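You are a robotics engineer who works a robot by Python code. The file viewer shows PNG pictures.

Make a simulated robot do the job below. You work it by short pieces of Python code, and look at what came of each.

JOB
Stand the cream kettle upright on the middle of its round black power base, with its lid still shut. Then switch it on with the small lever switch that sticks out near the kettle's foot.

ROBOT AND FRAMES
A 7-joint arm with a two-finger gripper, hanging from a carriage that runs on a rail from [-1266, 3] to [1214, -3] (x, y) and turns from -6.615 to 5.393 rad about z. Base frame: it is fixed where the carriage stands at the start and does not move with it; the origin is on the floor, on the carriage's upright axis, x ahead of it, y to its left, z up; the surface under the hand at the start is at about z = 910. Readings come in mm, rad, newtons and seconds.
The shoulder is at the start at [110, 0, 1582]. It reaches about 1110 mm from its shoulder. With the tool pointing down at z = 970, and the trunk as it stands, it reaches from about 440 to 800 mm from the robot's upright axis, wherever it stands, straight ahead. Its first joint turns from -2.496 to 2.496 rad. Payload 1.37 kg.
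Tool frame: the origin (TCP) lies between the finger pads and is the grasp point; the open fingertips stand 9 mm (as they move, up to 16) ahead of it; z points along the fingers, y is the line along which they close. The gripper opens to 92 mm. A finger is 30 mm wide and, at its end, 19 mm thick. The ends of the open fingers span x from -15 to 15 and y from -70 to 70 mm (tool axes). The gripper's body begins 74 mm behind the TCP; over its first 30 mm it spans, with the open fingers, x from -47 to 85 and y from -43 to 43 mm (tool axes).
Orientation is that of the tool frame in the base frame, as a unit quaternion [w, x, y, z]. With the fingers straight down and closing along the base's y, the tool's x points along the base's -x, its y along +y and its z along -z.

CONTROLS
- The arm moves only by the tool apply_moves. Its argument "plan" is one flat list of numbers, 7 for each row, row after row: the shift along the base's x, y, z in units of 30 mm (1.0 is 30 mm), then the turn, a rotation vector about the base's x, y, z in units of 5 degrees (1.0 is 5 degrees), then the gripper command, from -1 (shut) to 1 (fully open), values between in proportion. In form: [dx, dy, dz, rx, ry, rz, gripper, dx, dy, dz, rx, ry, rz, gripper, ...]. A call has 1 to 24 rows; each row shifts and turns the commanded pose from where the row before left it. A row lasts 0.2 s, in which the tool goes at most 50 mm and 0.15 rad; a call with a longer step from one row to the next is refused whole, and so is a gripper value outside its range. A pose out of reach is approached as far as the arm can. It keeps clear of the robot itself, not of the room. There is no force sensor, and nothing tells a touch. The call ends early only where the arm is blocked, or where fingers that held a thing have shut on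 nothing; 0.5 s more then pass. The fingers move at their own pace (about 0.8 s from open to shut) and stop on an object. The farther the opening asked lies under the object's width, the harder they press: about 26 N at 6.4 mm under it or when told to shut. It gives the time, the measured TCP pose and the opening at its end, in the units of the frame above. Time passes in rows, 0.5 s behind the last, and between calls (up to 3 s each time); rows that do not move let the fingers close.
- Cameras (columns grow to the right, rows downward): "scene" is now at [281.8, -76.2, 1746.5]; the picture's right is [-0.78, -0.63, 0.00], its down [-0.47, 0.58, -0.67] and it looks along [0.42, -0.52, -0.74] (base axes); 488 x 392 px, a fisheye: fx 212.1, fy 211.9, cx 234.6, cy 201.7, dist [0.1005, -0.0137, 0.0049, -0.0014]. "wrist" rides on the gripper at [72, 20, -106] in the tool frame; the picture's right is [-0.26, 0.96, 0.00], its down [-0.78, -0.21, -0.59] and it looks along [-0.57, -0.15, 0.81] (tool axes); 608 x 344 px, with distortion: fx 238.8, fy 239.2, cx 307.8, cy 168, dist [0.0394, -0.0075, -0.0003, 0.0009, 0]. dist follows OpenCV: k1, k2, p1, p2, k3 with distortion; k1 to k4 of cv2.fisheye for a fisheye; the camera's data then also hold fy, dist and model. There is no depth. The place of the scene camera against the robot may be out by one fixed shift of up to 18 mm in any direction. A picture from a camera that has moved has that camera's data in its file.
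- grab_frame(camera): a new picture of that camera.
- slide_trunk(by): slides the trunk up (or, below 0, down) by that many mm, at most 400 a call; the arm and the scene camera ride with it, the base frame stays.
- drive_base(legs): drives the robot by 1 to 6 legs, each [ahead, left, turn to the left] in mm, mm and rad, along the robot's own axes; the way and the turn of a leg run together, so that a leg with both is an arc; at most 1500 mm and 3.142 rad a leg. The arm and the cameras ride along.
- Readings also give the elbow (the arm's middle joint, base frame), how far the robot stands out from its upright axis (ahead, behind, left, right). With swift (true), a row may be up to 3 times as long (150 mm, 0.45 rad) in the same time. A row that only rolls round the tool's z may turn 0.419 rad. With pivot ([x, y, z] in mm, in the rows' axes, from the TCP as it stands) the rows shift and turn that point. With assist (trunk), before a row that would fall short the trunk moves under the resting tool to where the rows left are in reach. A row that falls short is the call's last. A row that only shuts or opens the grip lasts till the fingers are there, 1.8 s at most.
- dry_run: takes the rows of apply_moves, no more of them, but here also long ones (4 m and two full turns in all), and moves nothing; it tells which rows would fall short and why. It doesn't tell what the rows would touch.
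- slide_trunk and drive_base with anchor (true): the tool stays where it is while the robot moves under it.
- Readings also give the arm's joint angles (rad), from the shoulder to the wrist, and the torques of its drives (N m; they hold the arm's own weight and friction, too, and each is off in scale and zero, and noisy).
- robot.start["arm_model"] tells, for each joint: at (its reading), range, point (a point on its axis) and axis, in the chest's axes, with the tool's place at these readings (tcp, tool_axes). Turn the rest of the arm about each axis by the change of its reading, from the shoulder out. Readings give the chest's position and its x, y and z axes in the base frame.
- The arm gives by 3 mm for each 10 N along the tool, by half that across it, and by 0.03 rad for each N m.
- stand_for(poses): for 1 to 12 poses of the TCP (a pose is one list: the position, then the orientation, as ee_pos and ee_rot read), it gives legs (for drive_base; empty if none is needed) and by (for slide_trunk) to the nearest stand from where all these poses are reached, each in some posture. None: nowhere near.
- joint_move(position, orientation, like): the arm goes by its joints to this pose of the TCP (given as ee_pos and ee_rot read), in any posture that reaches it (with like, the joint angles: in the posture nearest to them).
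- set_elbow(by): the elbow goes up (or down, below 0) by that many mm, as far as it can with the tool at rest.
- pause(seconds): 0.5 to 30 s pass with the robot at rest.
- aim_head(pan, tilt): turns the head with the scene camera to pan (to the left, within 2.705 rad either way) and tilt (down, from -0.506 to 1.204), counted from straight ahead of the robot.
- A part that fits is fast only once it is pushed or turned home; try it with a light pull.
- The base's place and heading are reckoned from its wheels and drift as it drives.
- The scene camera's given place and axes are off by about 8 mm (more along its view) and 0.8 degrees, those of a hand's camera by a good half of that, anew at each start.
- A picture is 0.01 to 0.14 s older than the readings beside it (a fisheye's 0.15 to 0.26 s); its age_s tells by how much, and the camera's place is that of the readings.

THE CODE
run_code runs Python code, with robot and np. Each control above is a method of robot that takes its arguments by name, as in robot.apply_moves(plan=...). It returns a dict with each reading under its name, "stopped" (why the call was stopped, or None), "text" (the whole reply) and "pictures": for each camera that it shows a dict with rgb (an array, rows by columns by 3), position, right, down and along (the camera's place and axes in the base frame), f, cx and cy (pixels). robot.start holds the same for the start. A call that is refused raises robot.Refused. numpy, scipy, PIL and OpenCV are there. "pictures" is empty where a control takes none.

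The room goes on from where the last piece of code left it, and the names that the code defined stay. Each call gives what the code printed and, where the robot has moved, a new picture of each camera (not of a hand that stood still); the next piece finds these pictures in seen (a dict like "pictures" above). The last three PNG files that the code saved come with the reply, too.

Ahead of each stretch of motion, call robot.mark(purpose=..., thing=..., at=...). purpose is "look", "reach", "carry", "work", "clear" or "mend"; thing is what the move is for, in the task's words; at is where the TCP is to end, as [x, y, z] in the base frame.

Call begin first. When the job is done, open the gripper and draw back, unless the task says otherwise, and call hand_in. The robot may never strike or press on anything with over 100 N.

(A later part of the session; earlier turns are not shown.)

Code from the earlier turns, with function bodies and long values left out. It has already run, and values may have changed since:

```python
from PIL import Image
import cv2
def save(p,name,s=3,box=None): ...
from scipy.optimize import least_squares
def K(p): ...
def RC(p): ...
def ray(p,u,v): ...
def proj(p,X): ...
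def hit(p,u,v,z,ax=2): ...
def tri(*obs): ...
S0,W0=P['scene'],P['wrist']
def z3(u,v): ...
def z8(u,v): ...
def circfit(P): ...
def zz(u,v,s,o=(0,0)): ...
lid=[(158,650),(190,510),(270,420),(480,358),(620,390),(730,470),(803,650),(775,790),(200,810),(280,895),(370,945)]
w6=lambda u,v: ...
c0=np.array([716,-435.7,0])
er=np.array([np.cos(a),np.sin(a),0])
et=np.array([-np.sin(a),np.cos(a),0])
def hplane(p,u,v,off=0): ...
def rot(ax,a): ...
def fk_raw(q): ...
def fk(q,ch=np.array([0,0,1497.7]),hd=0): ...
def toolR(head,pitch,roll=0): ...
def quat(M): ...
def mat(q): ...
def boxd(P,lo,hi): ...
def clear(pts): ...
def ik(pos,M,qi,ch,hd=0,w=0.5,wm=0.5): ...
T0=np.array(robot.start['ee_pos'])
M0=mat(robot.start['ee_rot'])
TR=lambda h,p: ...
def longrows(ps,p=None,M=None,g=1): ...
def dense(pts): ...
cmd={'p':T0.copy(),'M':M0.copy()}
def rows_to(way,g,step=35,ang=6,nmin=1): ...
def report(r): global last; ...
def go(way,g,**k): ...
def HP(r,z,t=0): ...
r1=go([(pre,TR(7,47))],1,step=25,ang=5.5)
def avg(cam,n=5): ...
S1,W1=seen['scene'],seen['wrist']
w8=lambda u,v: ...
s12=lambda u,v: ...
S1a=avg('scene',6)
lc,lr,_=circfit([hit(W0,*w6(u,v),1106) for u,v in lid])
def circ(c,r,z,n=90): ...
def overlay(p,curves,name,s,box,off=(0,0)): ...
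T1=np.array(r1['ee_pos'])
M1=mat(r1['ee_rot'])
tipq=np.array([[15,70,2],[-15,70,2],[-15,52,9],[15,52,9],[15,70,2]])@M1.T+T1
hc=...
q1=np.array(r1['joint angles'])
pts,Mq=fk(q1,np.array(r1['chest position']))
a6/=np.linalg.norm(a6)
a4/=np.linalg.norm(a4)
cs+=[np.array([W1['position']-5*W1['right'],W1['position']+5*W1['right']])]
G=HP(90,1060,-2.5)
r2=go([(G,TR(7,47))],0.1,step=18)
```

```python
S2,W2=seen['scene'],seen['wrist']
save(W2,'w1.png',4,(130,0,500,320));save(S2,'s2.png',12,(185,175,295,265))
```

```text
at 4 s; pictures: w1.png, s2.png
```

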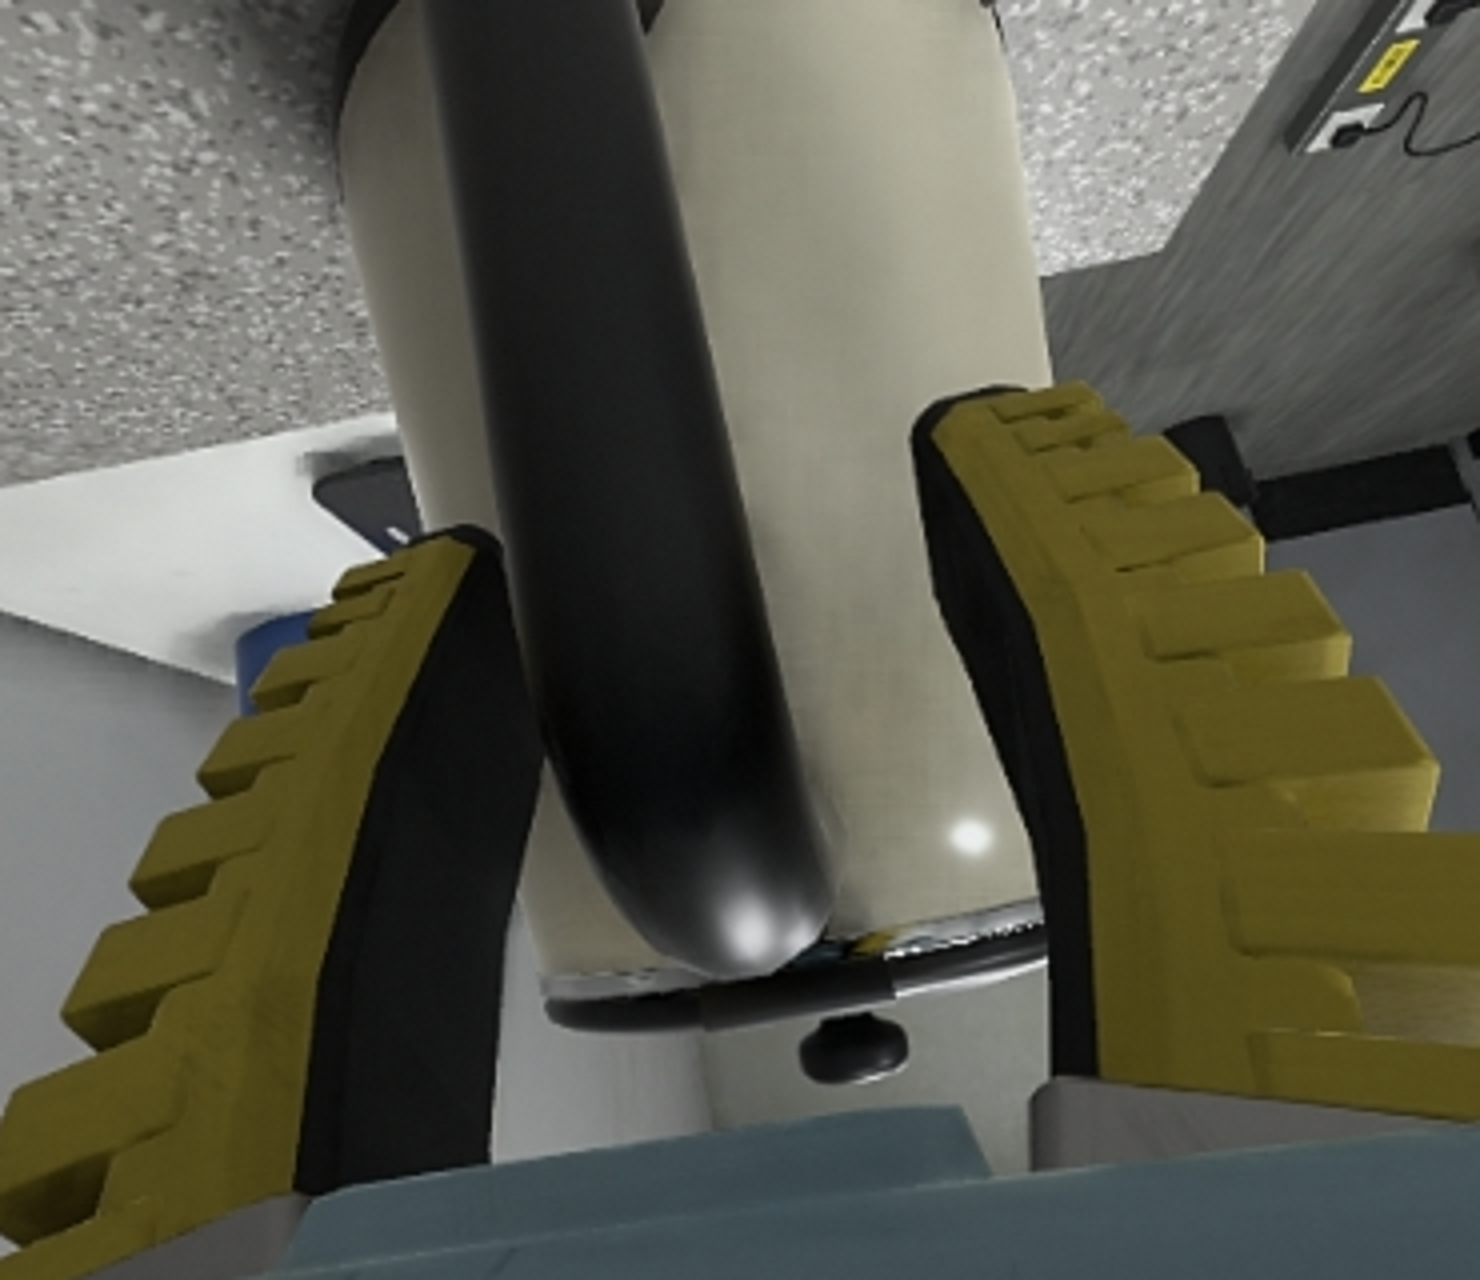

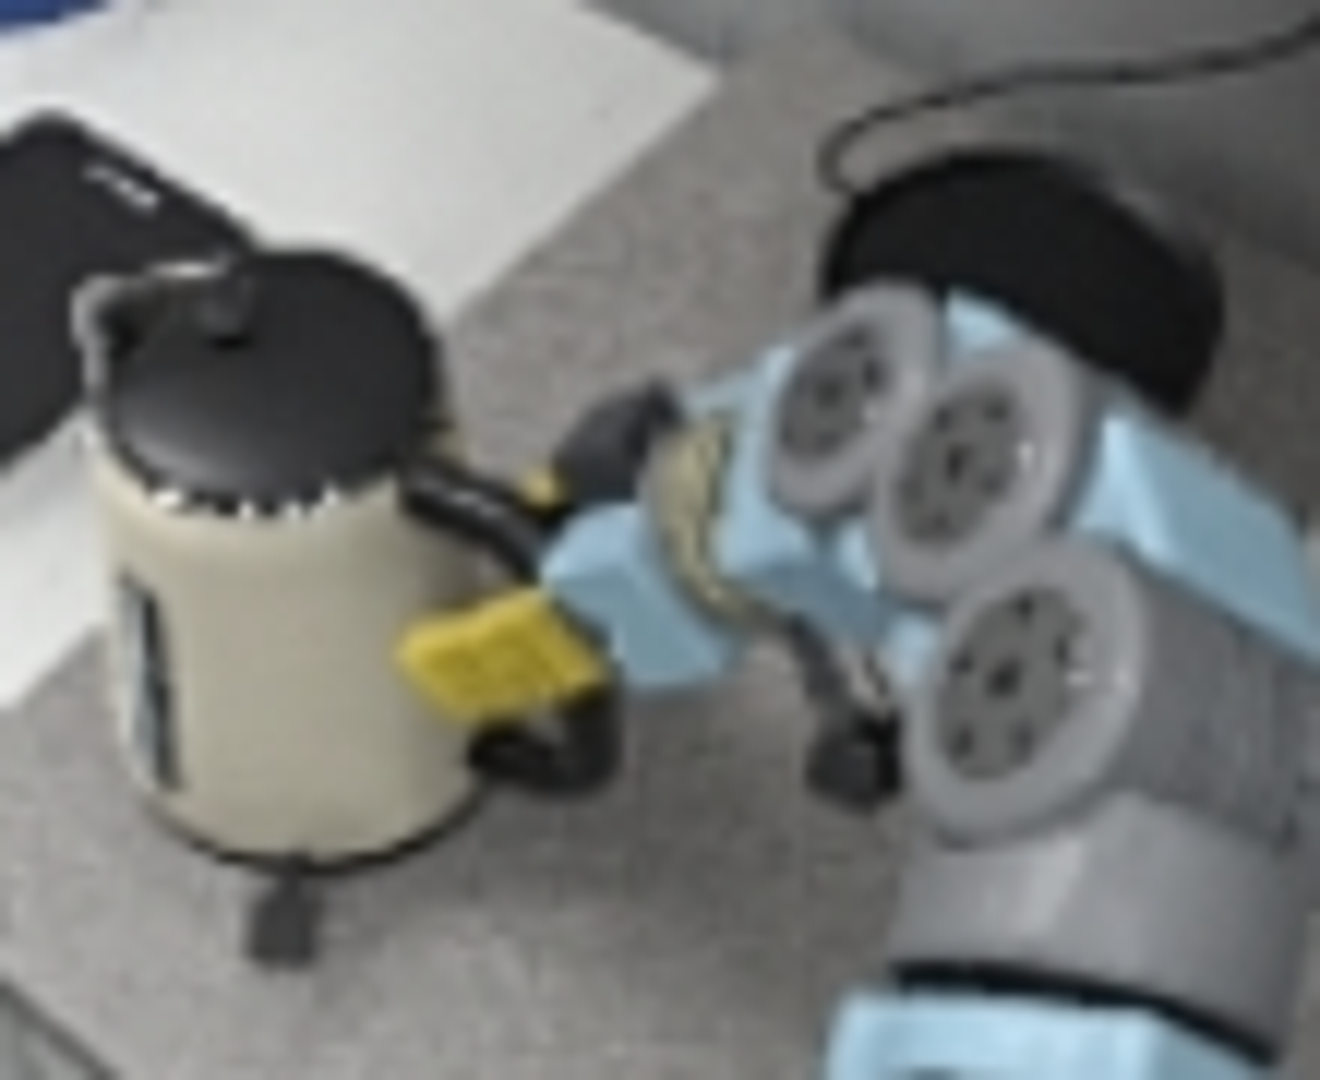

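```python
T2=np.array(r2['ee_pos']);M2=mat(r2['ee_rot'])
w4=lambda u,v: zz(u,v,4,(130,0))
def toolhit(p,T,M,u,v,val,ax=0):
    o=M.T@(p['position']-T);d=M.T@ray(p,u,v);return o+d*(val-o[ax])/d[ax]
print(M2.T@(W2['position']-T2))
for q in [(476,548),(375,778),(320,985),(295,1190),(932,435),(1040,625),(1087,835),(1098,1075),(495,545),(912,435),(940,610),(1037,870),(1052,1075),(505,930),(490,1160)]:
    print(q,toolhit(W2,T2,M2,*w4(*q),17.5),toolhit(W2,T2,M2,*w4(*q),-13))
print('hinge L',tri((W0,*w6(250,398)),(W1,*w6(542,1062)),(W2,*w4(703,1012))))
print('hinge R',tri((W0,*w6(405,330)),(W1,*w6(730,1028)),(W2,*w4(890,978))))
print('corner',tri((W0,*z3(1197,295)),(W1,*w6(1097,335)),(W2,*w4(1165,250))))
for (a_,b_) in [((425,40),(636,0)),((450,200),(675,170)),((487,440),(722,400)),((525,680),(775,650)),((570,830),(818,800)),((620,910),(835,890))]:
    for rr in (110,120,130):
        o=[]
        for q in (a_,b_):
            d=ray(W2,*w4(*q));t=(rr+(c0-W2['position'])@er)/(d@er);X=W2['position']+t*d;o+=[(X-c0)@et,X[2]]
        print(rr,np.array(o))
for rr in (65,80,95):
    d=ray(W2,*w4(740,977));t=(rr+(c0-W2['position'])@er)/(d@er);X=W2['position']+t*d;print('top',rr,(X-c0)@et,X[2])
print((T2-c0)@er,(T2-c0)@et)
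```

```text
[  72.532   18.808 -105.917]
(476, 548) [ 17.5   -31.23   15.275] [-13.    -58.962  82.442]
(375, 778) [ 17.5   -31.949 -32.953] [-13.    -60.079   7.485]
(320, 985) [ 17.5   -28.763 -58.246] [-13.    -55.128 -31.825]
(295, 1190) [ 17.5   -24.423 -74.623] [-13.    -48.383 -57.28 ]
(932, 435) [17.5   33.763 14.644] [-13.     42.051  81.461]
(1040, 625) [ 17.5    35.241 -31.463] [-13.     44.348   9.801]
(1087, 835) [ 17.5    31.503 -57.24 ] [-13.     38.539 -30.262]
(1098, 1075) [ 17.5    26.617 -74.796] [-13.     30.944 -57.548]
(495, 545) [ 17.5   -28.205  14.711] [-13.    -54.261  81.566]
(912, 435) [17.5   31.395 16.201] [-13.     38.371  83.882]
(940, 610) [ 17.5    27.192 -25.504] [-13.     31.839  19.062]
(1037, 870) [ 17.5    27.393 -59.577] [-13.     32.15  -33.895]
(1052, 1075) [ 17.5    24.166 -74.434] [-13.     27.136 -56.986]
(505, 930) [ 17.5   -13.328 -56.193] [-13.    -31.139 -28.635]
(490, 1160) [ 17.5  -10.8  -74.66] [-13.    -27.21  -57.336]
hinge L (array([ 653.946, -457.494, 1107.941]), [0.8, 1.4, 0.8])
hinge R (array([ 650.871, -428.736, 1108.035]), [0.9, 1.1, 0.3])
corner (array([ 817.128, -268.34 ,  902.871]), [0.1, 1.0, 1.0])
110 [ 18.17  972.885 -11.053 977.774]
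120 [ 14.291 983.963 -12.148 988.386]
130 [ 10.413 995.041 -13.244 998.999]
110 [  17.984  997.536  -11.821 1003.185]
120 [  14.123 1006.266  -12.844 1011.377]
130 [  10.262 1014.997  -13.866 1019.57 ]
110 [  17.738 1031.757  -12.072 1034.728]
120 [  13.9   1037.228  -13.071 1039.916]
130 [  10.063 1042.699  -14.069 1045.104]
110 [  17.304 1062.847  -12.484 1065.863]
120 [  13.508 1065.357  -13.443 1068.086]
130 [   9.712 1067.867  -14.402 1070.309]
110 [  14.497 1081.159  -13.88  1083.185]
120 [  10.968 1081.924  -14.706 1083.758]
130 [   7.439 1082.69   -15.532 1084.331]
110 [  10.097 1090.866  -13.743 1092.814]
120 [   6.987 1090.708  -14.582 1092.469]
130 [   3.877 1090.549  -15.421 1092.125]
top 65 6.903304299120057 1104.541437060195
top 80 3.9573328198108357 1103.0072446061158
top 95 1.011361340501614 1101.4730521520366
89.8959982037145 -2.8582349374676457
at 4 s; pictures: none, as the robot has not moved
```

```python
G=HP(80,1079,-1.8)
robot.mark(purpose='reach',thing='cream kettle (handle)',at=[float(x) for x in G])
out,p,M=rows_to([(G,TR(7,47))],0.0,step=11)
out+=[[0,0,0,0,0,0,-0.2],[0,0,0,0,0,0,-1],[0,0,0,0,0,0,-1]]
r3=robot.apply_moves(plan=[float(x) for row in out for x in row]);cmd.update(p=p,M=M);report(r3)
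W3=robot.grab_frame(camera='wrist')['pictures']['wrist'];S3=robot.grab_frame(camera='scene')['pictures']['scene']
save(W3,'w1.png',4,(130,0,500,320));save(S3,'s2.png',12,(185,175,295,265))
```

```text
t: 6.7
ee_pos: [637.5, -443.5, 1076.8]
ee_rot: [0.363, -0.057, 0.93, 0.022]
opening: 16.5
joint angles: [1.541, 0.209, -0.492, 0.288, -0.091, -0.553, -1.124]
joint torques: [-1.09, 25.32, -13.81, 12.61, 3.21, 1.99, -0.35]
elbow: [345.5, -275.8, 1226.3]
joints allow a turn about the tool's z of: [4.014, -2.094]
trunk travel left (down, up): [-414.0, 167.0]
robot x, y, heading: [0.9, -1.9, 0.001]
stands out: [662.0, 140.0, 100.0, 528.0]
chest position: [-0.8, 0.1, 1498.6]
chest axes: [[1.0, 0.0, -0.0005], [0.0, 1.0, 0.0003], [0.0005, -0.0003, 1.0]]
head pan, tilt: [-0.89, 0.834]
stopped None
clear [177. 278.] err [ 1.051  0.857 -2.2  ] [-0.07   0.352  0.004]
at 7 s; pictures: scene, wrist, w1.png, s2.png
```

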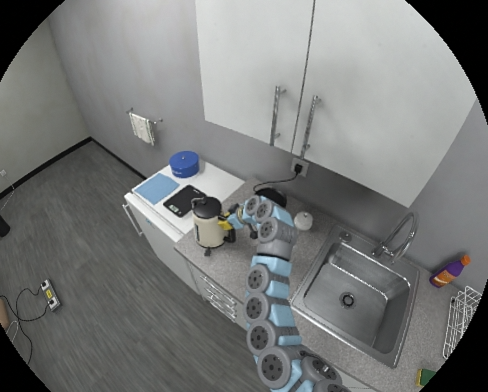

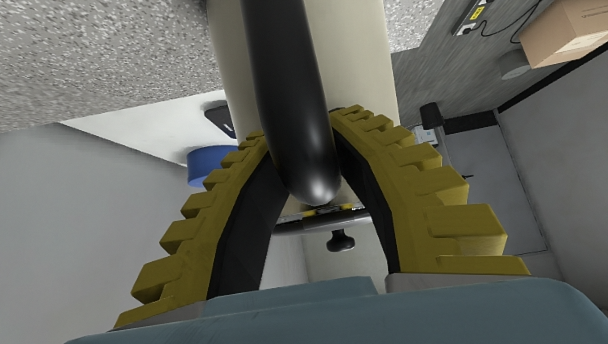

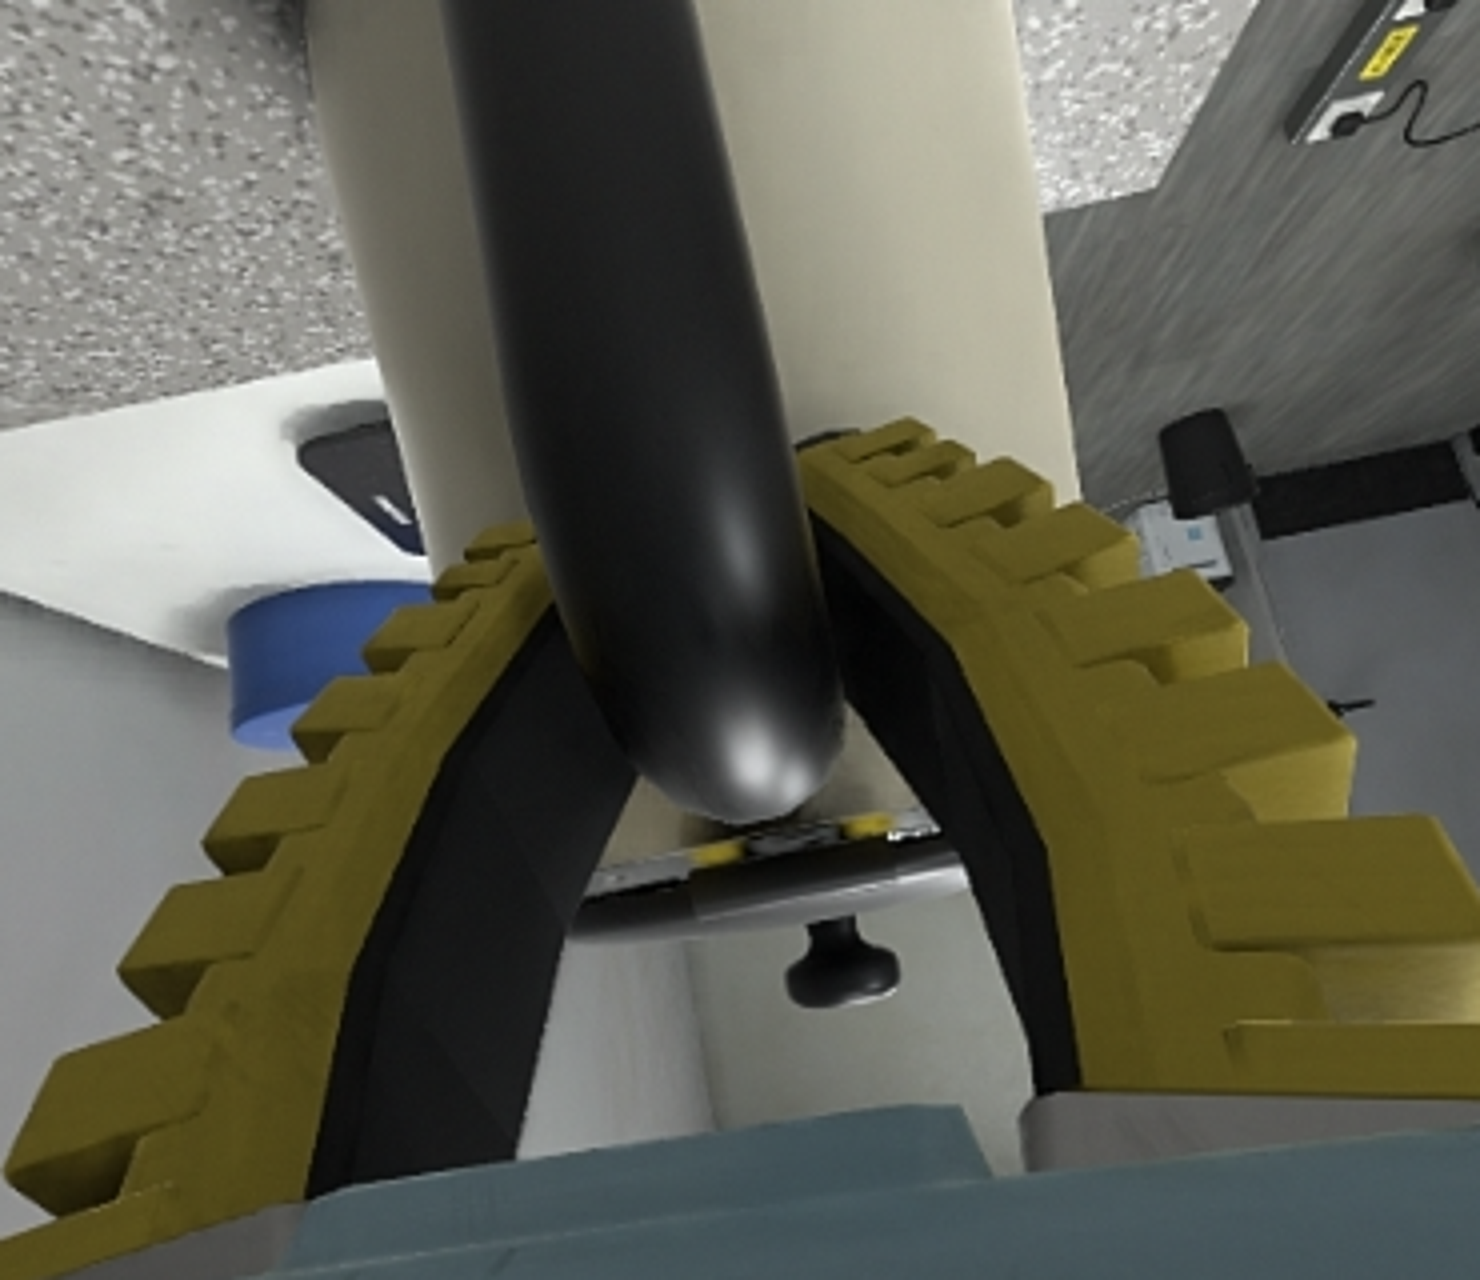

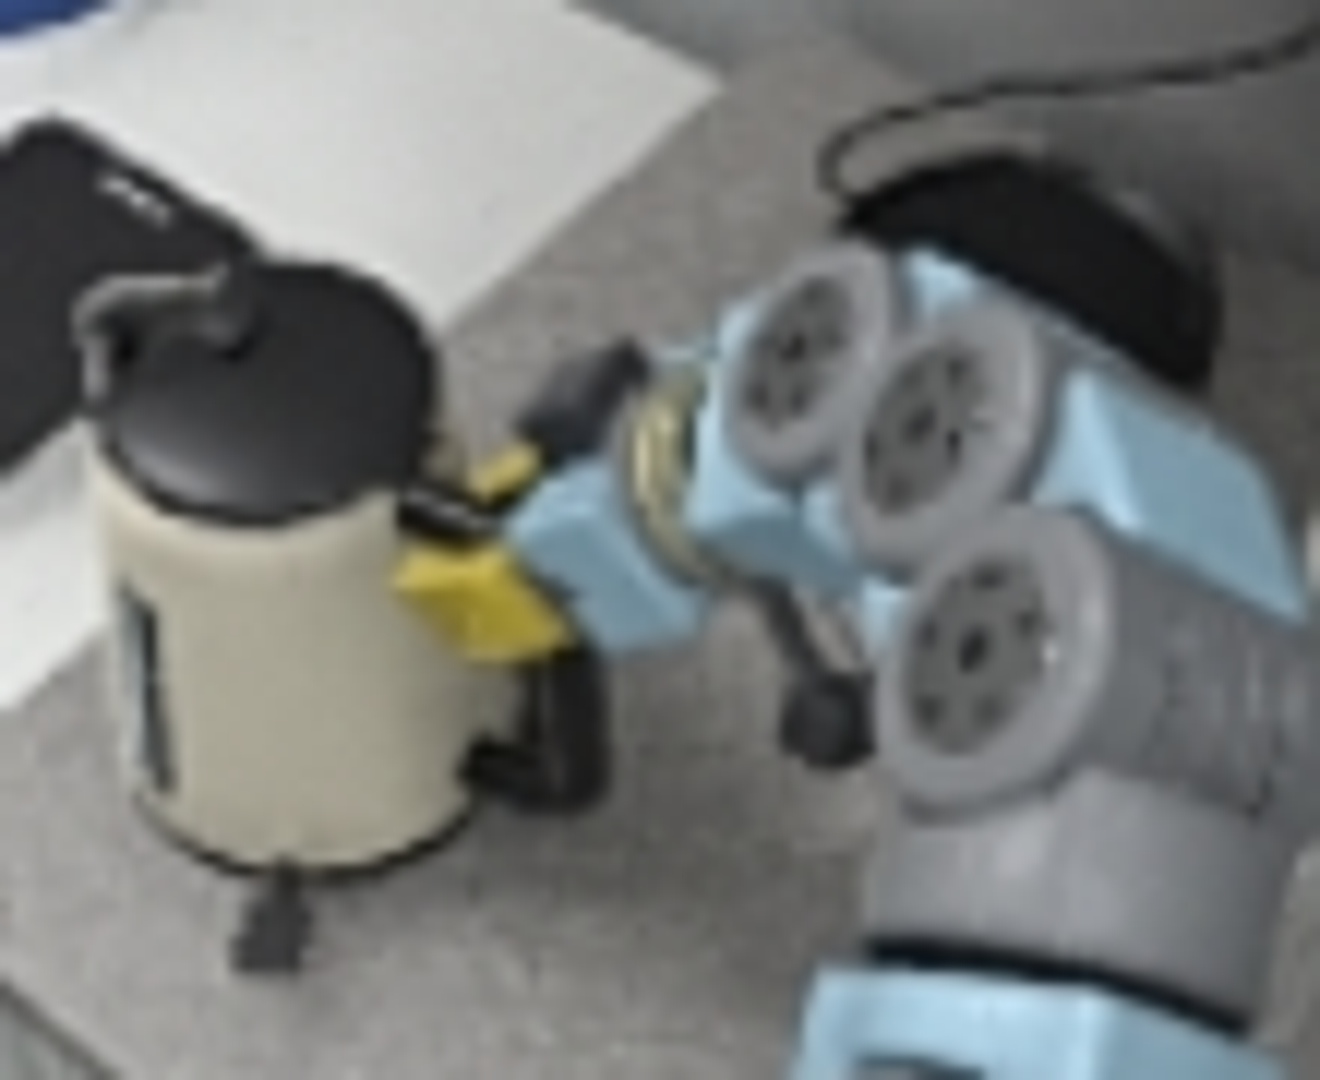

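```python
W3=seen['wrist']
robot.mark(purpose='carry',thing='cream kettle',at=[562.,-739.,1092.])
r4=go([(G+[0,0,40],TR(7,47))],-1,step=10)
W4=robot.grab_frame(camera='wrist')['pictures']['wrist'];S4=robot.grab_frame(camera='scene')['pictures']['scene']
save(W4,'w1.png',4,(130,0,500,320));save(S4,'s2.png',12,(185,175,295,265))
```

```text
t: 8.0
ee_pos: [637.0, -444.5, 1119.1]
ee_rot: [0.364, -0.057, 0.929, 0.021]
opening: 0.0
joint angles: [1.515, 0.222, -0.504, 0.312, -0.105, -0.588, -1.082]
joint torques: [-1.07, 21.29, -10.85, 5.99, 2.78, 1.6, -0.36]
elbow: [352.7, -278.3, 1246.1]
joints allow a turn about the tool's z of: [4.014, -2.094]
trunk travel left (down, up): [-414.0, 167.0]
robot x, y, heading: [0.9, -1.9, 0.001]
stands out: [660.0, 140.0, 100.0, 529.0]
chest position: [-0.7, -0.1, 1498.8]
chest axes: [[1.0, -0.0001, -0.0004], [0.0001, 1.0, 0.0001], [0.0004, -0.0001, 1.0]]
head pan, tilt: [-0.89, 0.834]
stopped None
clear [143. 321.] err [ 0.551 -0.143  0.1  ] [-0.167  0.197 -0.034]
at 8 s; pictures: scene, wrist, w1.png, s2.png
```

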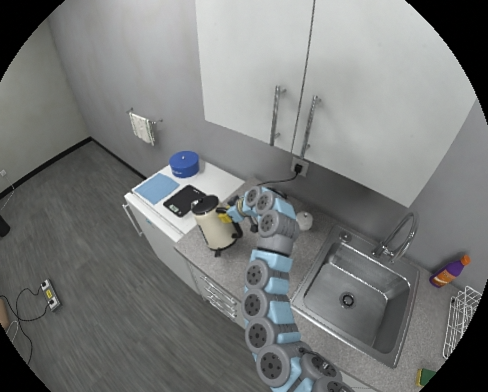

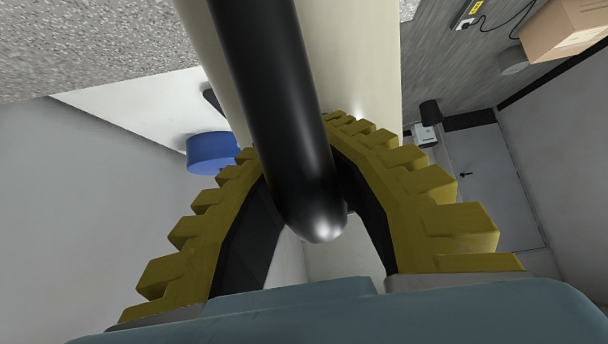

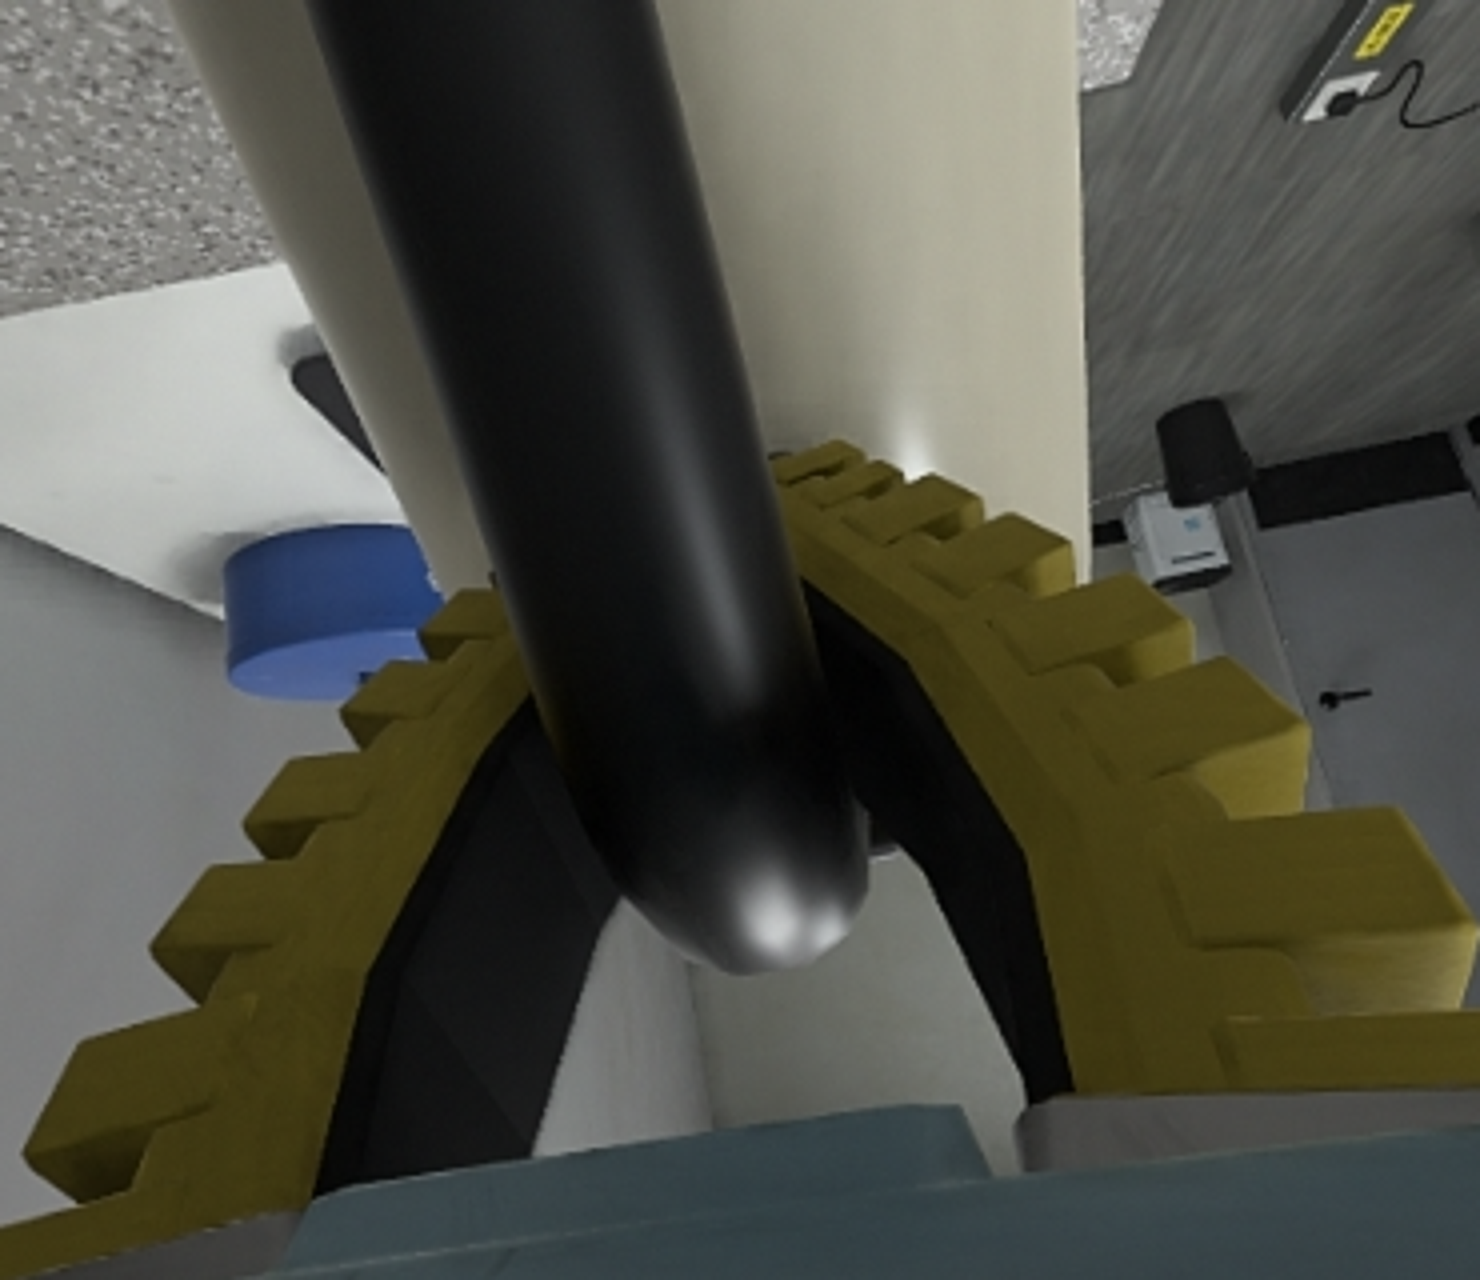

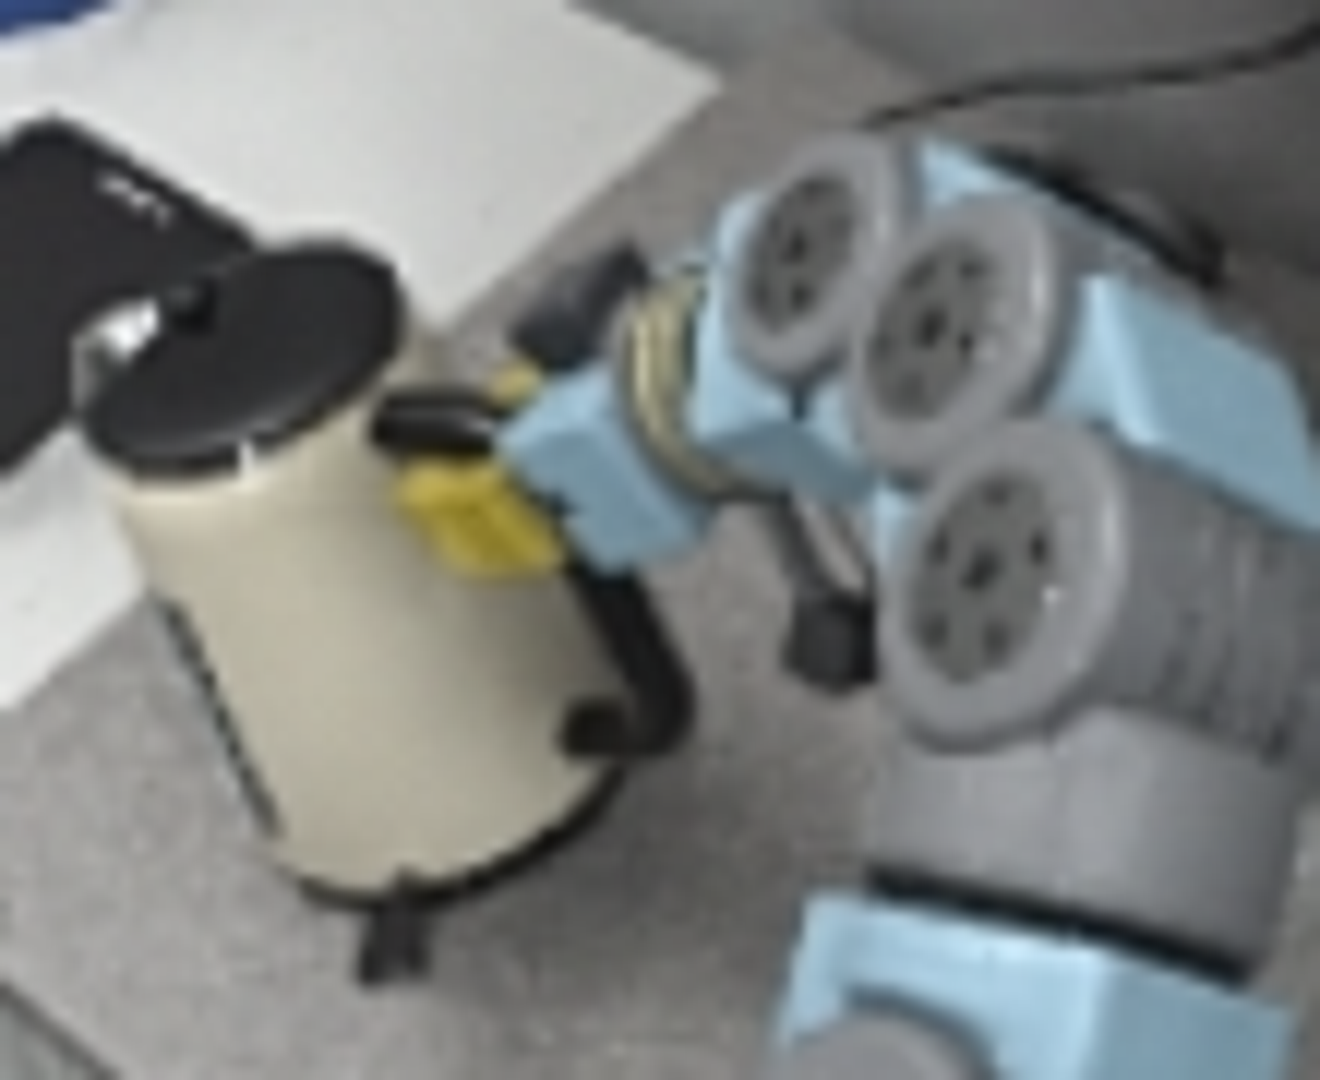

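```python
S4,W4=seen['scene'],seen['wrist']
ZC=903.
def kmodel():
    prof=[(0,79.5),(8,80),(25,80),(75,75.5),(124,70.5),(151,66.3),(194,60.1),(204,61)]
    cs=[circ((0,0),61,204),circ((0,0),79.5,0),circ((0,0),75.5,75),circ((0,0),66.3,151)]
    cs.append(np.array([[r,0,z] for r,z in [(60,180),(76,187),(92,189),(112,185),(126,172),(134,150),(135,100),(133,65),(118,48),(78,42)]]))
    a=np.radians(-59);u=np.array([np.cos(a),np.sin(a),0]);v=np.array([-np.sin(a),np.cos(a),0])
    cs.append(np.array([u*r+v*t+[0,0,32] for r,t in [(103,11),(131,11),(131,-11),(103,-11),(103,11)]]))
    return cs
def kpose(c,yaw,tilt=0,roll=0):
    # c: foot centre; kettle x = handle direction; tilt>0 lifts the handle side
    Mk=rot([0,0,1],np.radians(yaw))@rot([0,-1,0],np.radians(tilt))@rot([1,0,0],np.radians(roll))
    return [C@Mk.T+c for C in kmodel()]
overlay(S1a,kpose(np.array([717.3,-436.2,ZC]),186),'a.png',10,(185,185,265,265),off=(0,-.8))
th=22;far=HP(-22,ZC,0);cc=far+79.5*(er*np.cos(np.radians(th))+np.array([0,0,np.sin(np.radians(th))]))
overlay(S4,kpose(cc,186,th),'b.png',10,(185,185,265,265),off=(0,-.8))
overlay(W4,kpose(cc,186,th),'c.png',3,(130,0,500,320))
```

```text
at 8 s; pictures: a.png, b.png, c.png
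```

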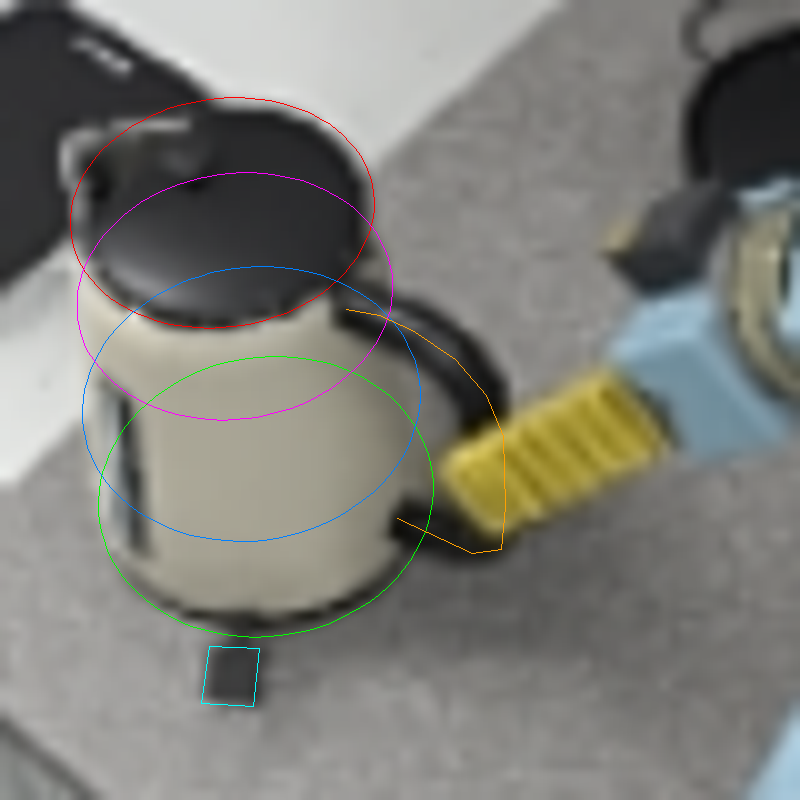

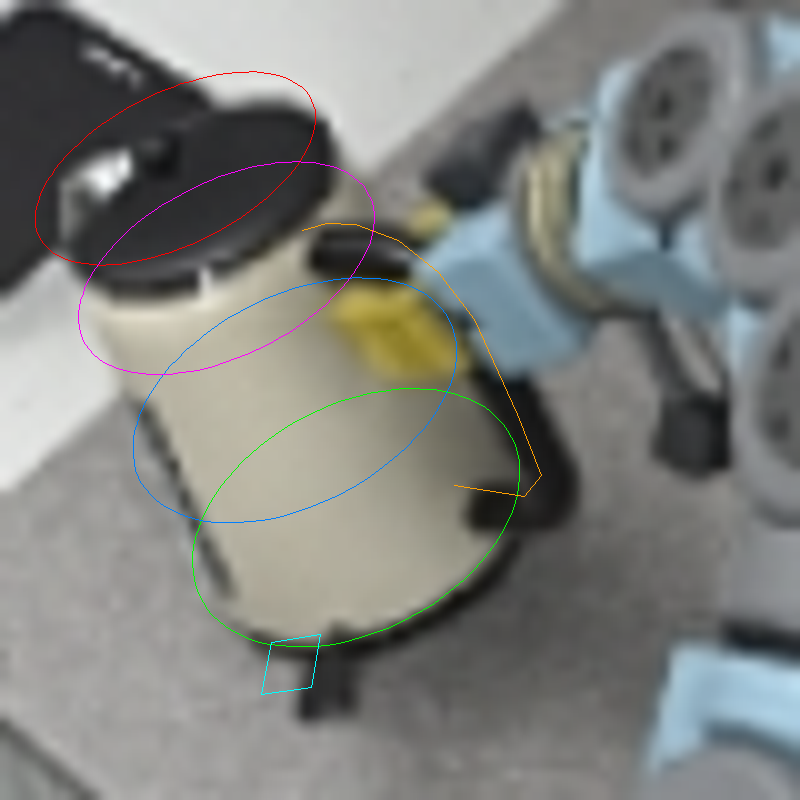

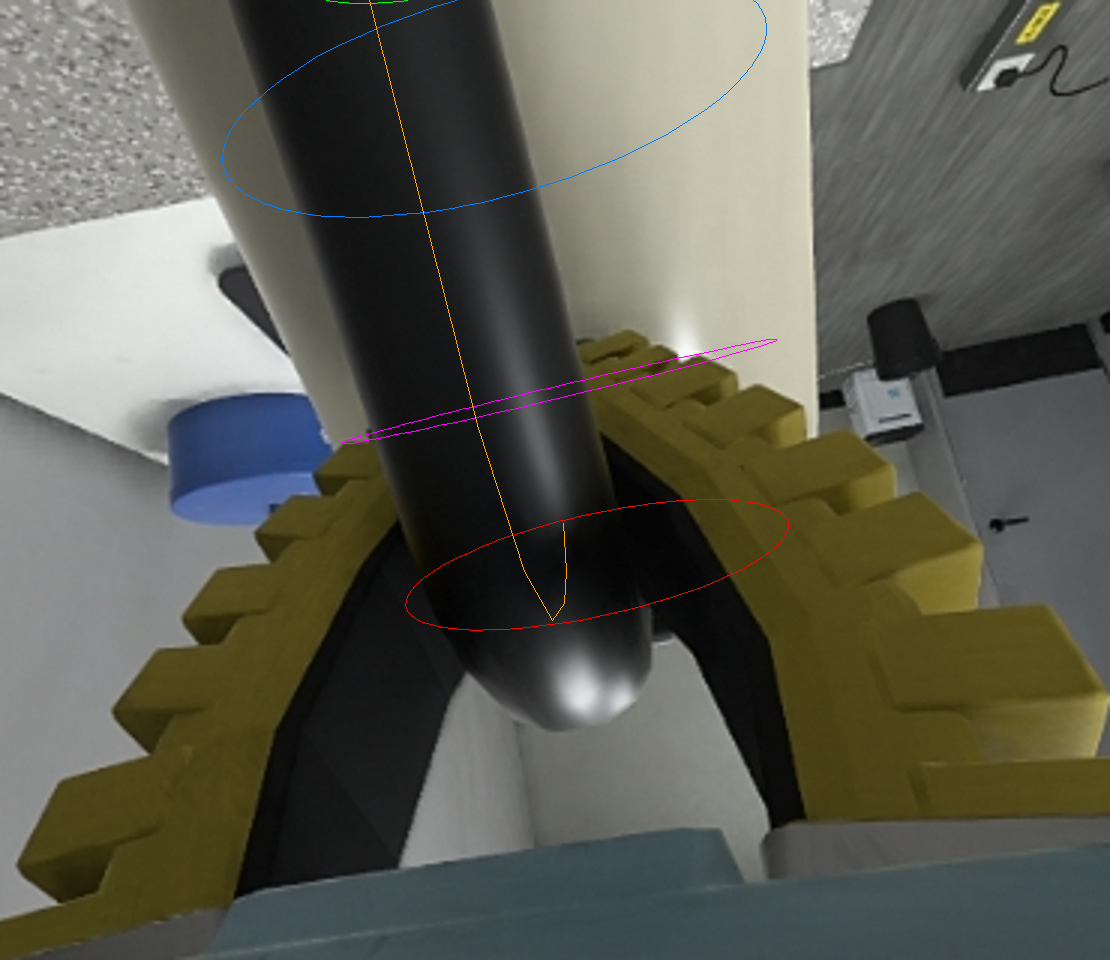

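```python
s10=lambda u,v: np.array(zz(u,v,10,(185,185)))
def KM(x): return rot([0,0,1],np.radians(x[3]))@rot([0,-1,0],np.radians(x[4]))@rot([1,0,0],np.radians(x[5]))
PZ=[0,25,75,124,151,194,204];PR=[80,80,75.5,70.5,66.3,60.1,60.5]
def silres(p,x,uv):
    Mk=KM(x);o=Mk.T@(p['position']-x[:3]);out=[]
    for u,v in uv:
        d=Mk.T@ray(p,u,v);t=np.linspace(30,450,841);X=o+t[:,None]*d
        out.append((np.hypot(X[:,0],X[:,1])-np.interp(X[:,2],PZ,PR)).min())
    return np.array(out)
x1=np.array([717.3,-436.2,ZC,186,0,0])
kp=np.array([[0,0,204],[60.3,-100.3,32],[78,0,42],[60,0,180.]])
ref=np.array([s10(*q) for q in [(225,218),(233,680),(395,525),(338,305)]])-proj(S1a,kp@KM(x1).T+x1[:3])
ob=np.array([s10(*q) for q in [(198,197),(327,695),(470,512),(312,248)]])-ref
sil4=[w4(*q) for q in [(172,0),(290,265),(380,470),(440,580),(1078,10),(1082,150),(1087,350),(1091,540)]]
print(silres(W2,x1,[w4(*q) for q in [(340,180),(390,410),(420,520),(520,910),(1010,80),(1040,270),(1052,380)]]))
f=lambda x: np.r_[(proj(S4,kp@KM(x).T+x[:3])-ob).ravel()*1.5,silres(W4,x,sil4)]
s=least_squares(f,[660,-440,930,186,21,0]);x4=s.x;print(x4,s.fun)
far=KM(x4)@[-78,0,0]+x4[:3];print('far edge',far,(far-c0)@er)
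T4=np.array(r4['ee_pos']);M4=mat(r4['ee_rot'])
for n,q in [('tcp',[0,0,0]),('V',[-12,0,-14]),('tip up',[-12,0,12]),('tip low',[17,0,12])]: print(n,KM(x4).T@(T4+M4@q-x4[:3]))
print((kmodel()[4]@KM(x4).T+x4[:3]-T4)@M4)
```

```text
[ 0.535  0.345 -0.36   1.278  1.758  1.831  1.022]
[ 642.37  -442.788  940.337  183.434   23.692    2.496] [-0.269 -0.406 -0.954 -0.194  2.065 -0.019  0.159 -0.033  0.13   0.068
  0.489 -0.147  0.483  0.001 -0.276 -0.045]
far edge [ 713.668 -438.51   908.995] 2.6788626769382327
tcp [ 76.833   8.42  161.287]
V [ 84.882   9.14  177.862]
tip up [ 61.071   7.648 167.527]
tip low [ 72.606   7.849 140.921]
[[-23.922   7.781   8.462]
 [-23.98    8.783  -8.974]
 [-19.451   9.703 -24.422]
 [ -7.826  10.746 -41.148]
 [  9.67   11.308 -48.802]
 [ 33.036  11.389 -47.384]
 [ 79.307  10.62  -28.426]
 [110.622   9.933 -12.682]
 [120.253   8.822   7.812]
 [109.847   6.506  46.83 ]]
at 8 s; pictures: none, as the robot has not moved
```

```python
def f(x):
    Mk=KM(x);V=Mk.T@(T4+M4@[-12,0,-14]-x[:3]);low=(circ((0,0),78,0)@Mk.T+x[:3])[:,2].min()
    return np.r_[(proj(S4,kp@Mk.T+x[:3])-ob).ravel()*1.5,silres(W4,x,sil4)-.8,V[1],(low-ZC)*.7]
s=least_squares(f,x4);x4=s.x;print(x4,s.fun)
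F=circ((0,0),78,0,360)@KM(x4).T+x4[:3];far=F[F[:,2].argmin()];print('far',far,(far-c0)@er,(far-c0)@et)
print('V',KM(x4).T@(T4+M4@[-12,0,-14]-x4[:3]))
SR=lambda h,p,r=0: toolR(h,p,90+r)
print(SR(-83,0))
keys=[('down',HP(160,1060,-2),TR(7,47)),('out',HP(175,1120,-50),TR(-10,35)),('pre',[540,-395,1098],SR(-83,6)),('pick',[549,-455,1090],SR(-83,6)),('lift',[549,-455,1135],SR(-83,6)),('over',[528,-822,1135],SR(-74,6)),('place',[528,-822,1105],SR(-74,6)),('press',[526,-720,950],SR(-60,50))]
for bx,dz in ((0,0),(0,-100),(100,0)):
    q=np.array(r4['joint angles']);print(bx,dz)
    for n,p,M in keys:
        ch=np.array([bx,0,1497.7+dz]) if n not in('down','out') else np.array([0,0,1497.7])
        q,e=ik(np.array(p),M,q,ch,w=.5,wm=.3);print(' ',n,q,round(e,1),np.round(clear(dense(fk(q,ch)[0]))))
print(robot.dry_run(plan=longrows([(p,M) for n,p,M in keys],cmd['p'],cmd['M'],-1))['text'])
```

```text
[ 642.106 -441.149  936.872  187.876   24.287   -0.313] [-0.119 -0.063  1.332 -0.326  2.818 -0.718  1.061 -0.869  1.226  0.664
  0.812 -0.131  0.231  0.148  0.593  1.481  1.576  1.257]
far [ 712.621 -432.083  904.787] 2.877938898894231 -4.026692915574414
V [ 88.2     1.576 180.348]
[[-0.993 -0.     0.122]
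 [-0.122 -0.    -0.993]
 [ 0.    -1.     0.   ]]
0 0
  down [ 1.545  0.161 -0.457  0.37  -0.078 -0.63  -1.282] 0.0 [192. 262.]
  out [ 1.242  0.071 -0.458  0.551 -0.079 -0.644 -1.14 ] 0.0 [229. 291.]
  pre [ 0.274  0.054 -0.017  0.434 -1.366 -0.41  -0.39 ] 0.0 [412. 206.]
  pick [ 0.378  0.084  0.012  0.395 -1.294 -0.374 -0.347] 0.0 [381. 196.]
  lift [ 0.393  0.088 -0.003  0.429 -1.252 -0.383 -0.509] 0.0 [345. 241.]
  over [ 1.036  0.428 -0.01  -0.044 -2.469 -0.145  0.972] 5.2 [203. 244.]
  place [ 1.04   0.417 -0.009 -0.045 -2.526 -0.145  1.031] 16.4 [219. 222.]
  press [ 0.866  0.418  0.121 -0.037 -2.862  0.135  1.326] 9.8 [210. 158.]
0 -100
  down [ 1.545  0.161 -0.457  0.37  -0.078 -0.63  -1.282] 0.0 [192. 262.]
  out [ 1.242  0.071 -0.458  0.551 -0.079 -0.644 -1.14 ] 0.0 [229. 291.]
  pre [ 0.281  0.076 -0.046  0.499 -1.315 -0.429 -0.729] 0.0 [412. 206.]
  pick [ 0.41   0.101 -0.029  0.463 -1.22  -0.395 -0.698] 0.0 [381. 196.]
  lift [ 0.414  0.118 -0.045  0.486 -1.199 -0.408 -0.841] 0.0 [345. 211.]
  over [ 0.998  0.366  0.014  0.136 -0.977 -0.107 -0.577] 0.0 [240. 240.]
  place [ 0.972  0.371  0.031  0.103 -1.306 -0.089 -0.218] 0.0 [267. 211.]
  press [ 1.39   0.361 -0.236  0.13  -0.266 -0.317 -1.492] 0.0 [243. 157.]
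100 0
  down [ 1.545  0.161 -0.457  0.37  -0.078 -0.63  -1.282] 0.0 [192. 262.]
  out [ 1.242  0.071 -0.458  0.551 -0.079 -0.644 -1.14 ] 0.0 [229. 291.]
  pre [ 0.359 -0.036 -0.023  0.52  -1.305 -0.385 -0.495] 0.0 [412. 206.]
  pick [ 0.498 -0.002  0.01   0.483 -1.2   -0.349 -0.483] 0.0 [381. 196.]
  lift [ 0.506  0.005 -0.004  0.517 -1.138 -0.364 -0.656] 0.0 [345. 241.]
  over [ 1.09   0.296  0.047  0.157 -1.113 -0.045 -0.389] 0.0 [237. 241.]
  place [ 1.163  0.307 -0.002  0.116 -2.118 -0.051  0.564] 0.0 [261. 211.]
  press [ 0.606  0.336  0.36   0.046 -2.47   0.225  1.109] 0.0 [225. 157.]
would fall short: row 6, 7, 8 (row 6: the arm can't take that pose from this posture; short by 6.0 mm and 0.0 rad; the last pose is in reach with the trunk moved by -50.0 mm; with assist the robot looks for a place from which the rows are in reach)
at 8 s; pictures: scene, wrist
```

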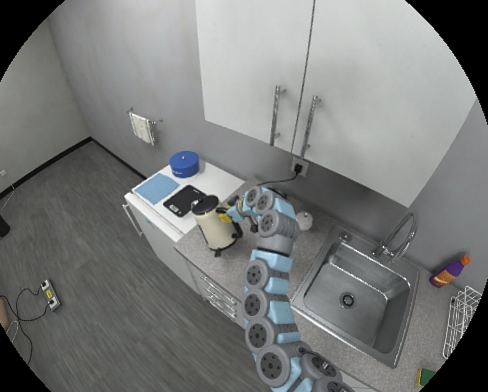

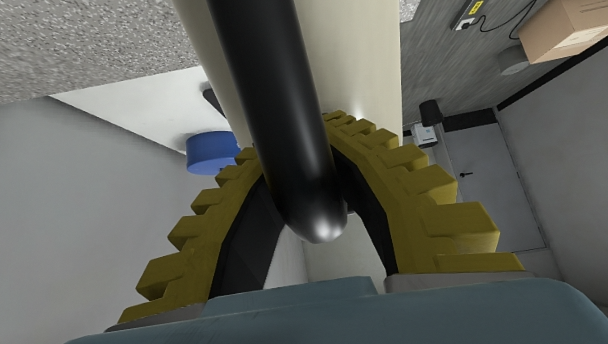

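```python
Vt=np.array([-12,0,-14.]);V0=cmd['p']+cmd['M']@Vt;piv=HP(3,904,-2)
way=[]
for fr_ in [.06,.17,.31,.46,.61,.74,.85,.93,.98,1]:
    Rr=rot(et,np.radians(24*fr_));Mi=TR(7,47-14*fr_)
    way.append((piv+Rr@(V0-piv)-Mi@Vt+[0,0,-2*fr_**4],Mi))
print([w[0] for w in way][::3])
assert way[-1][0][2]<1080 and way[-1][0][0]<580
robot.mark(purpose='mend',thing='cream kettle',at=[float(x) for x in way[-1][0]])
r5=go(way,-1)
W5=robot.grab_frame(camera='wrist')['pictures']['wrist'];S5=avg('scene',3)
x5=np.r_[HP(81,ZC,-2),187,0,0]
overlay(W5,kpose(x5[:3],187),'w1.png',4,(130,0,500,320));overlay(S5,kpose(x5[:3],187),'s2.png',10,(195,195,285,275),off=(0,-.8))
```

```text
[array([ 630.926, -445.087, 1116.985]), array([ 595.606, -449.753, 1099.901]), array([ 564.371, -453.88 , 1076.762]), array([ 553.387, -455.332, 1065.921])]
t: 10.3
ee_pos: [553.0, -455.3, 1067.1]
ee_rot: [0.477, -0.053, 0.877, 0.029]
opening: 0.0
joint angles: [1.705, 0.126, -0.483, 0.351, 0.115, -0.604, -1.395]
joint torques: [-1.97, 19.77, -13.12, 5.52, 3.86, 0.53, -0.31]
elbow: [288.5, -261.3, 1174.4]
joints allow a turn about the tool's z of: [4.538, -1.92]
trunk travel left (down, up): [-414.0, 167.0]
robot x, y, heading: [0.9, -1.9, 0.001]
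stands out: [576.0, 140.0, 100.0, 539.0]
chest position: [-0.7, 0.5, 1498.5]
chest axes: [[1.0, 0.0, -0.0006], [0.0, 1.0, 0.0002], [0.0006, -0.0002, 1.0]]
head pan, tilt: [-0.89, 0.834]
stopped None
clear [223. 242.] err [-0.387  0.032  1.179] [ 0.028 -0.082 -0.074]
at 10 s; pictures: scene, wrist, w1.png, s2.png
```

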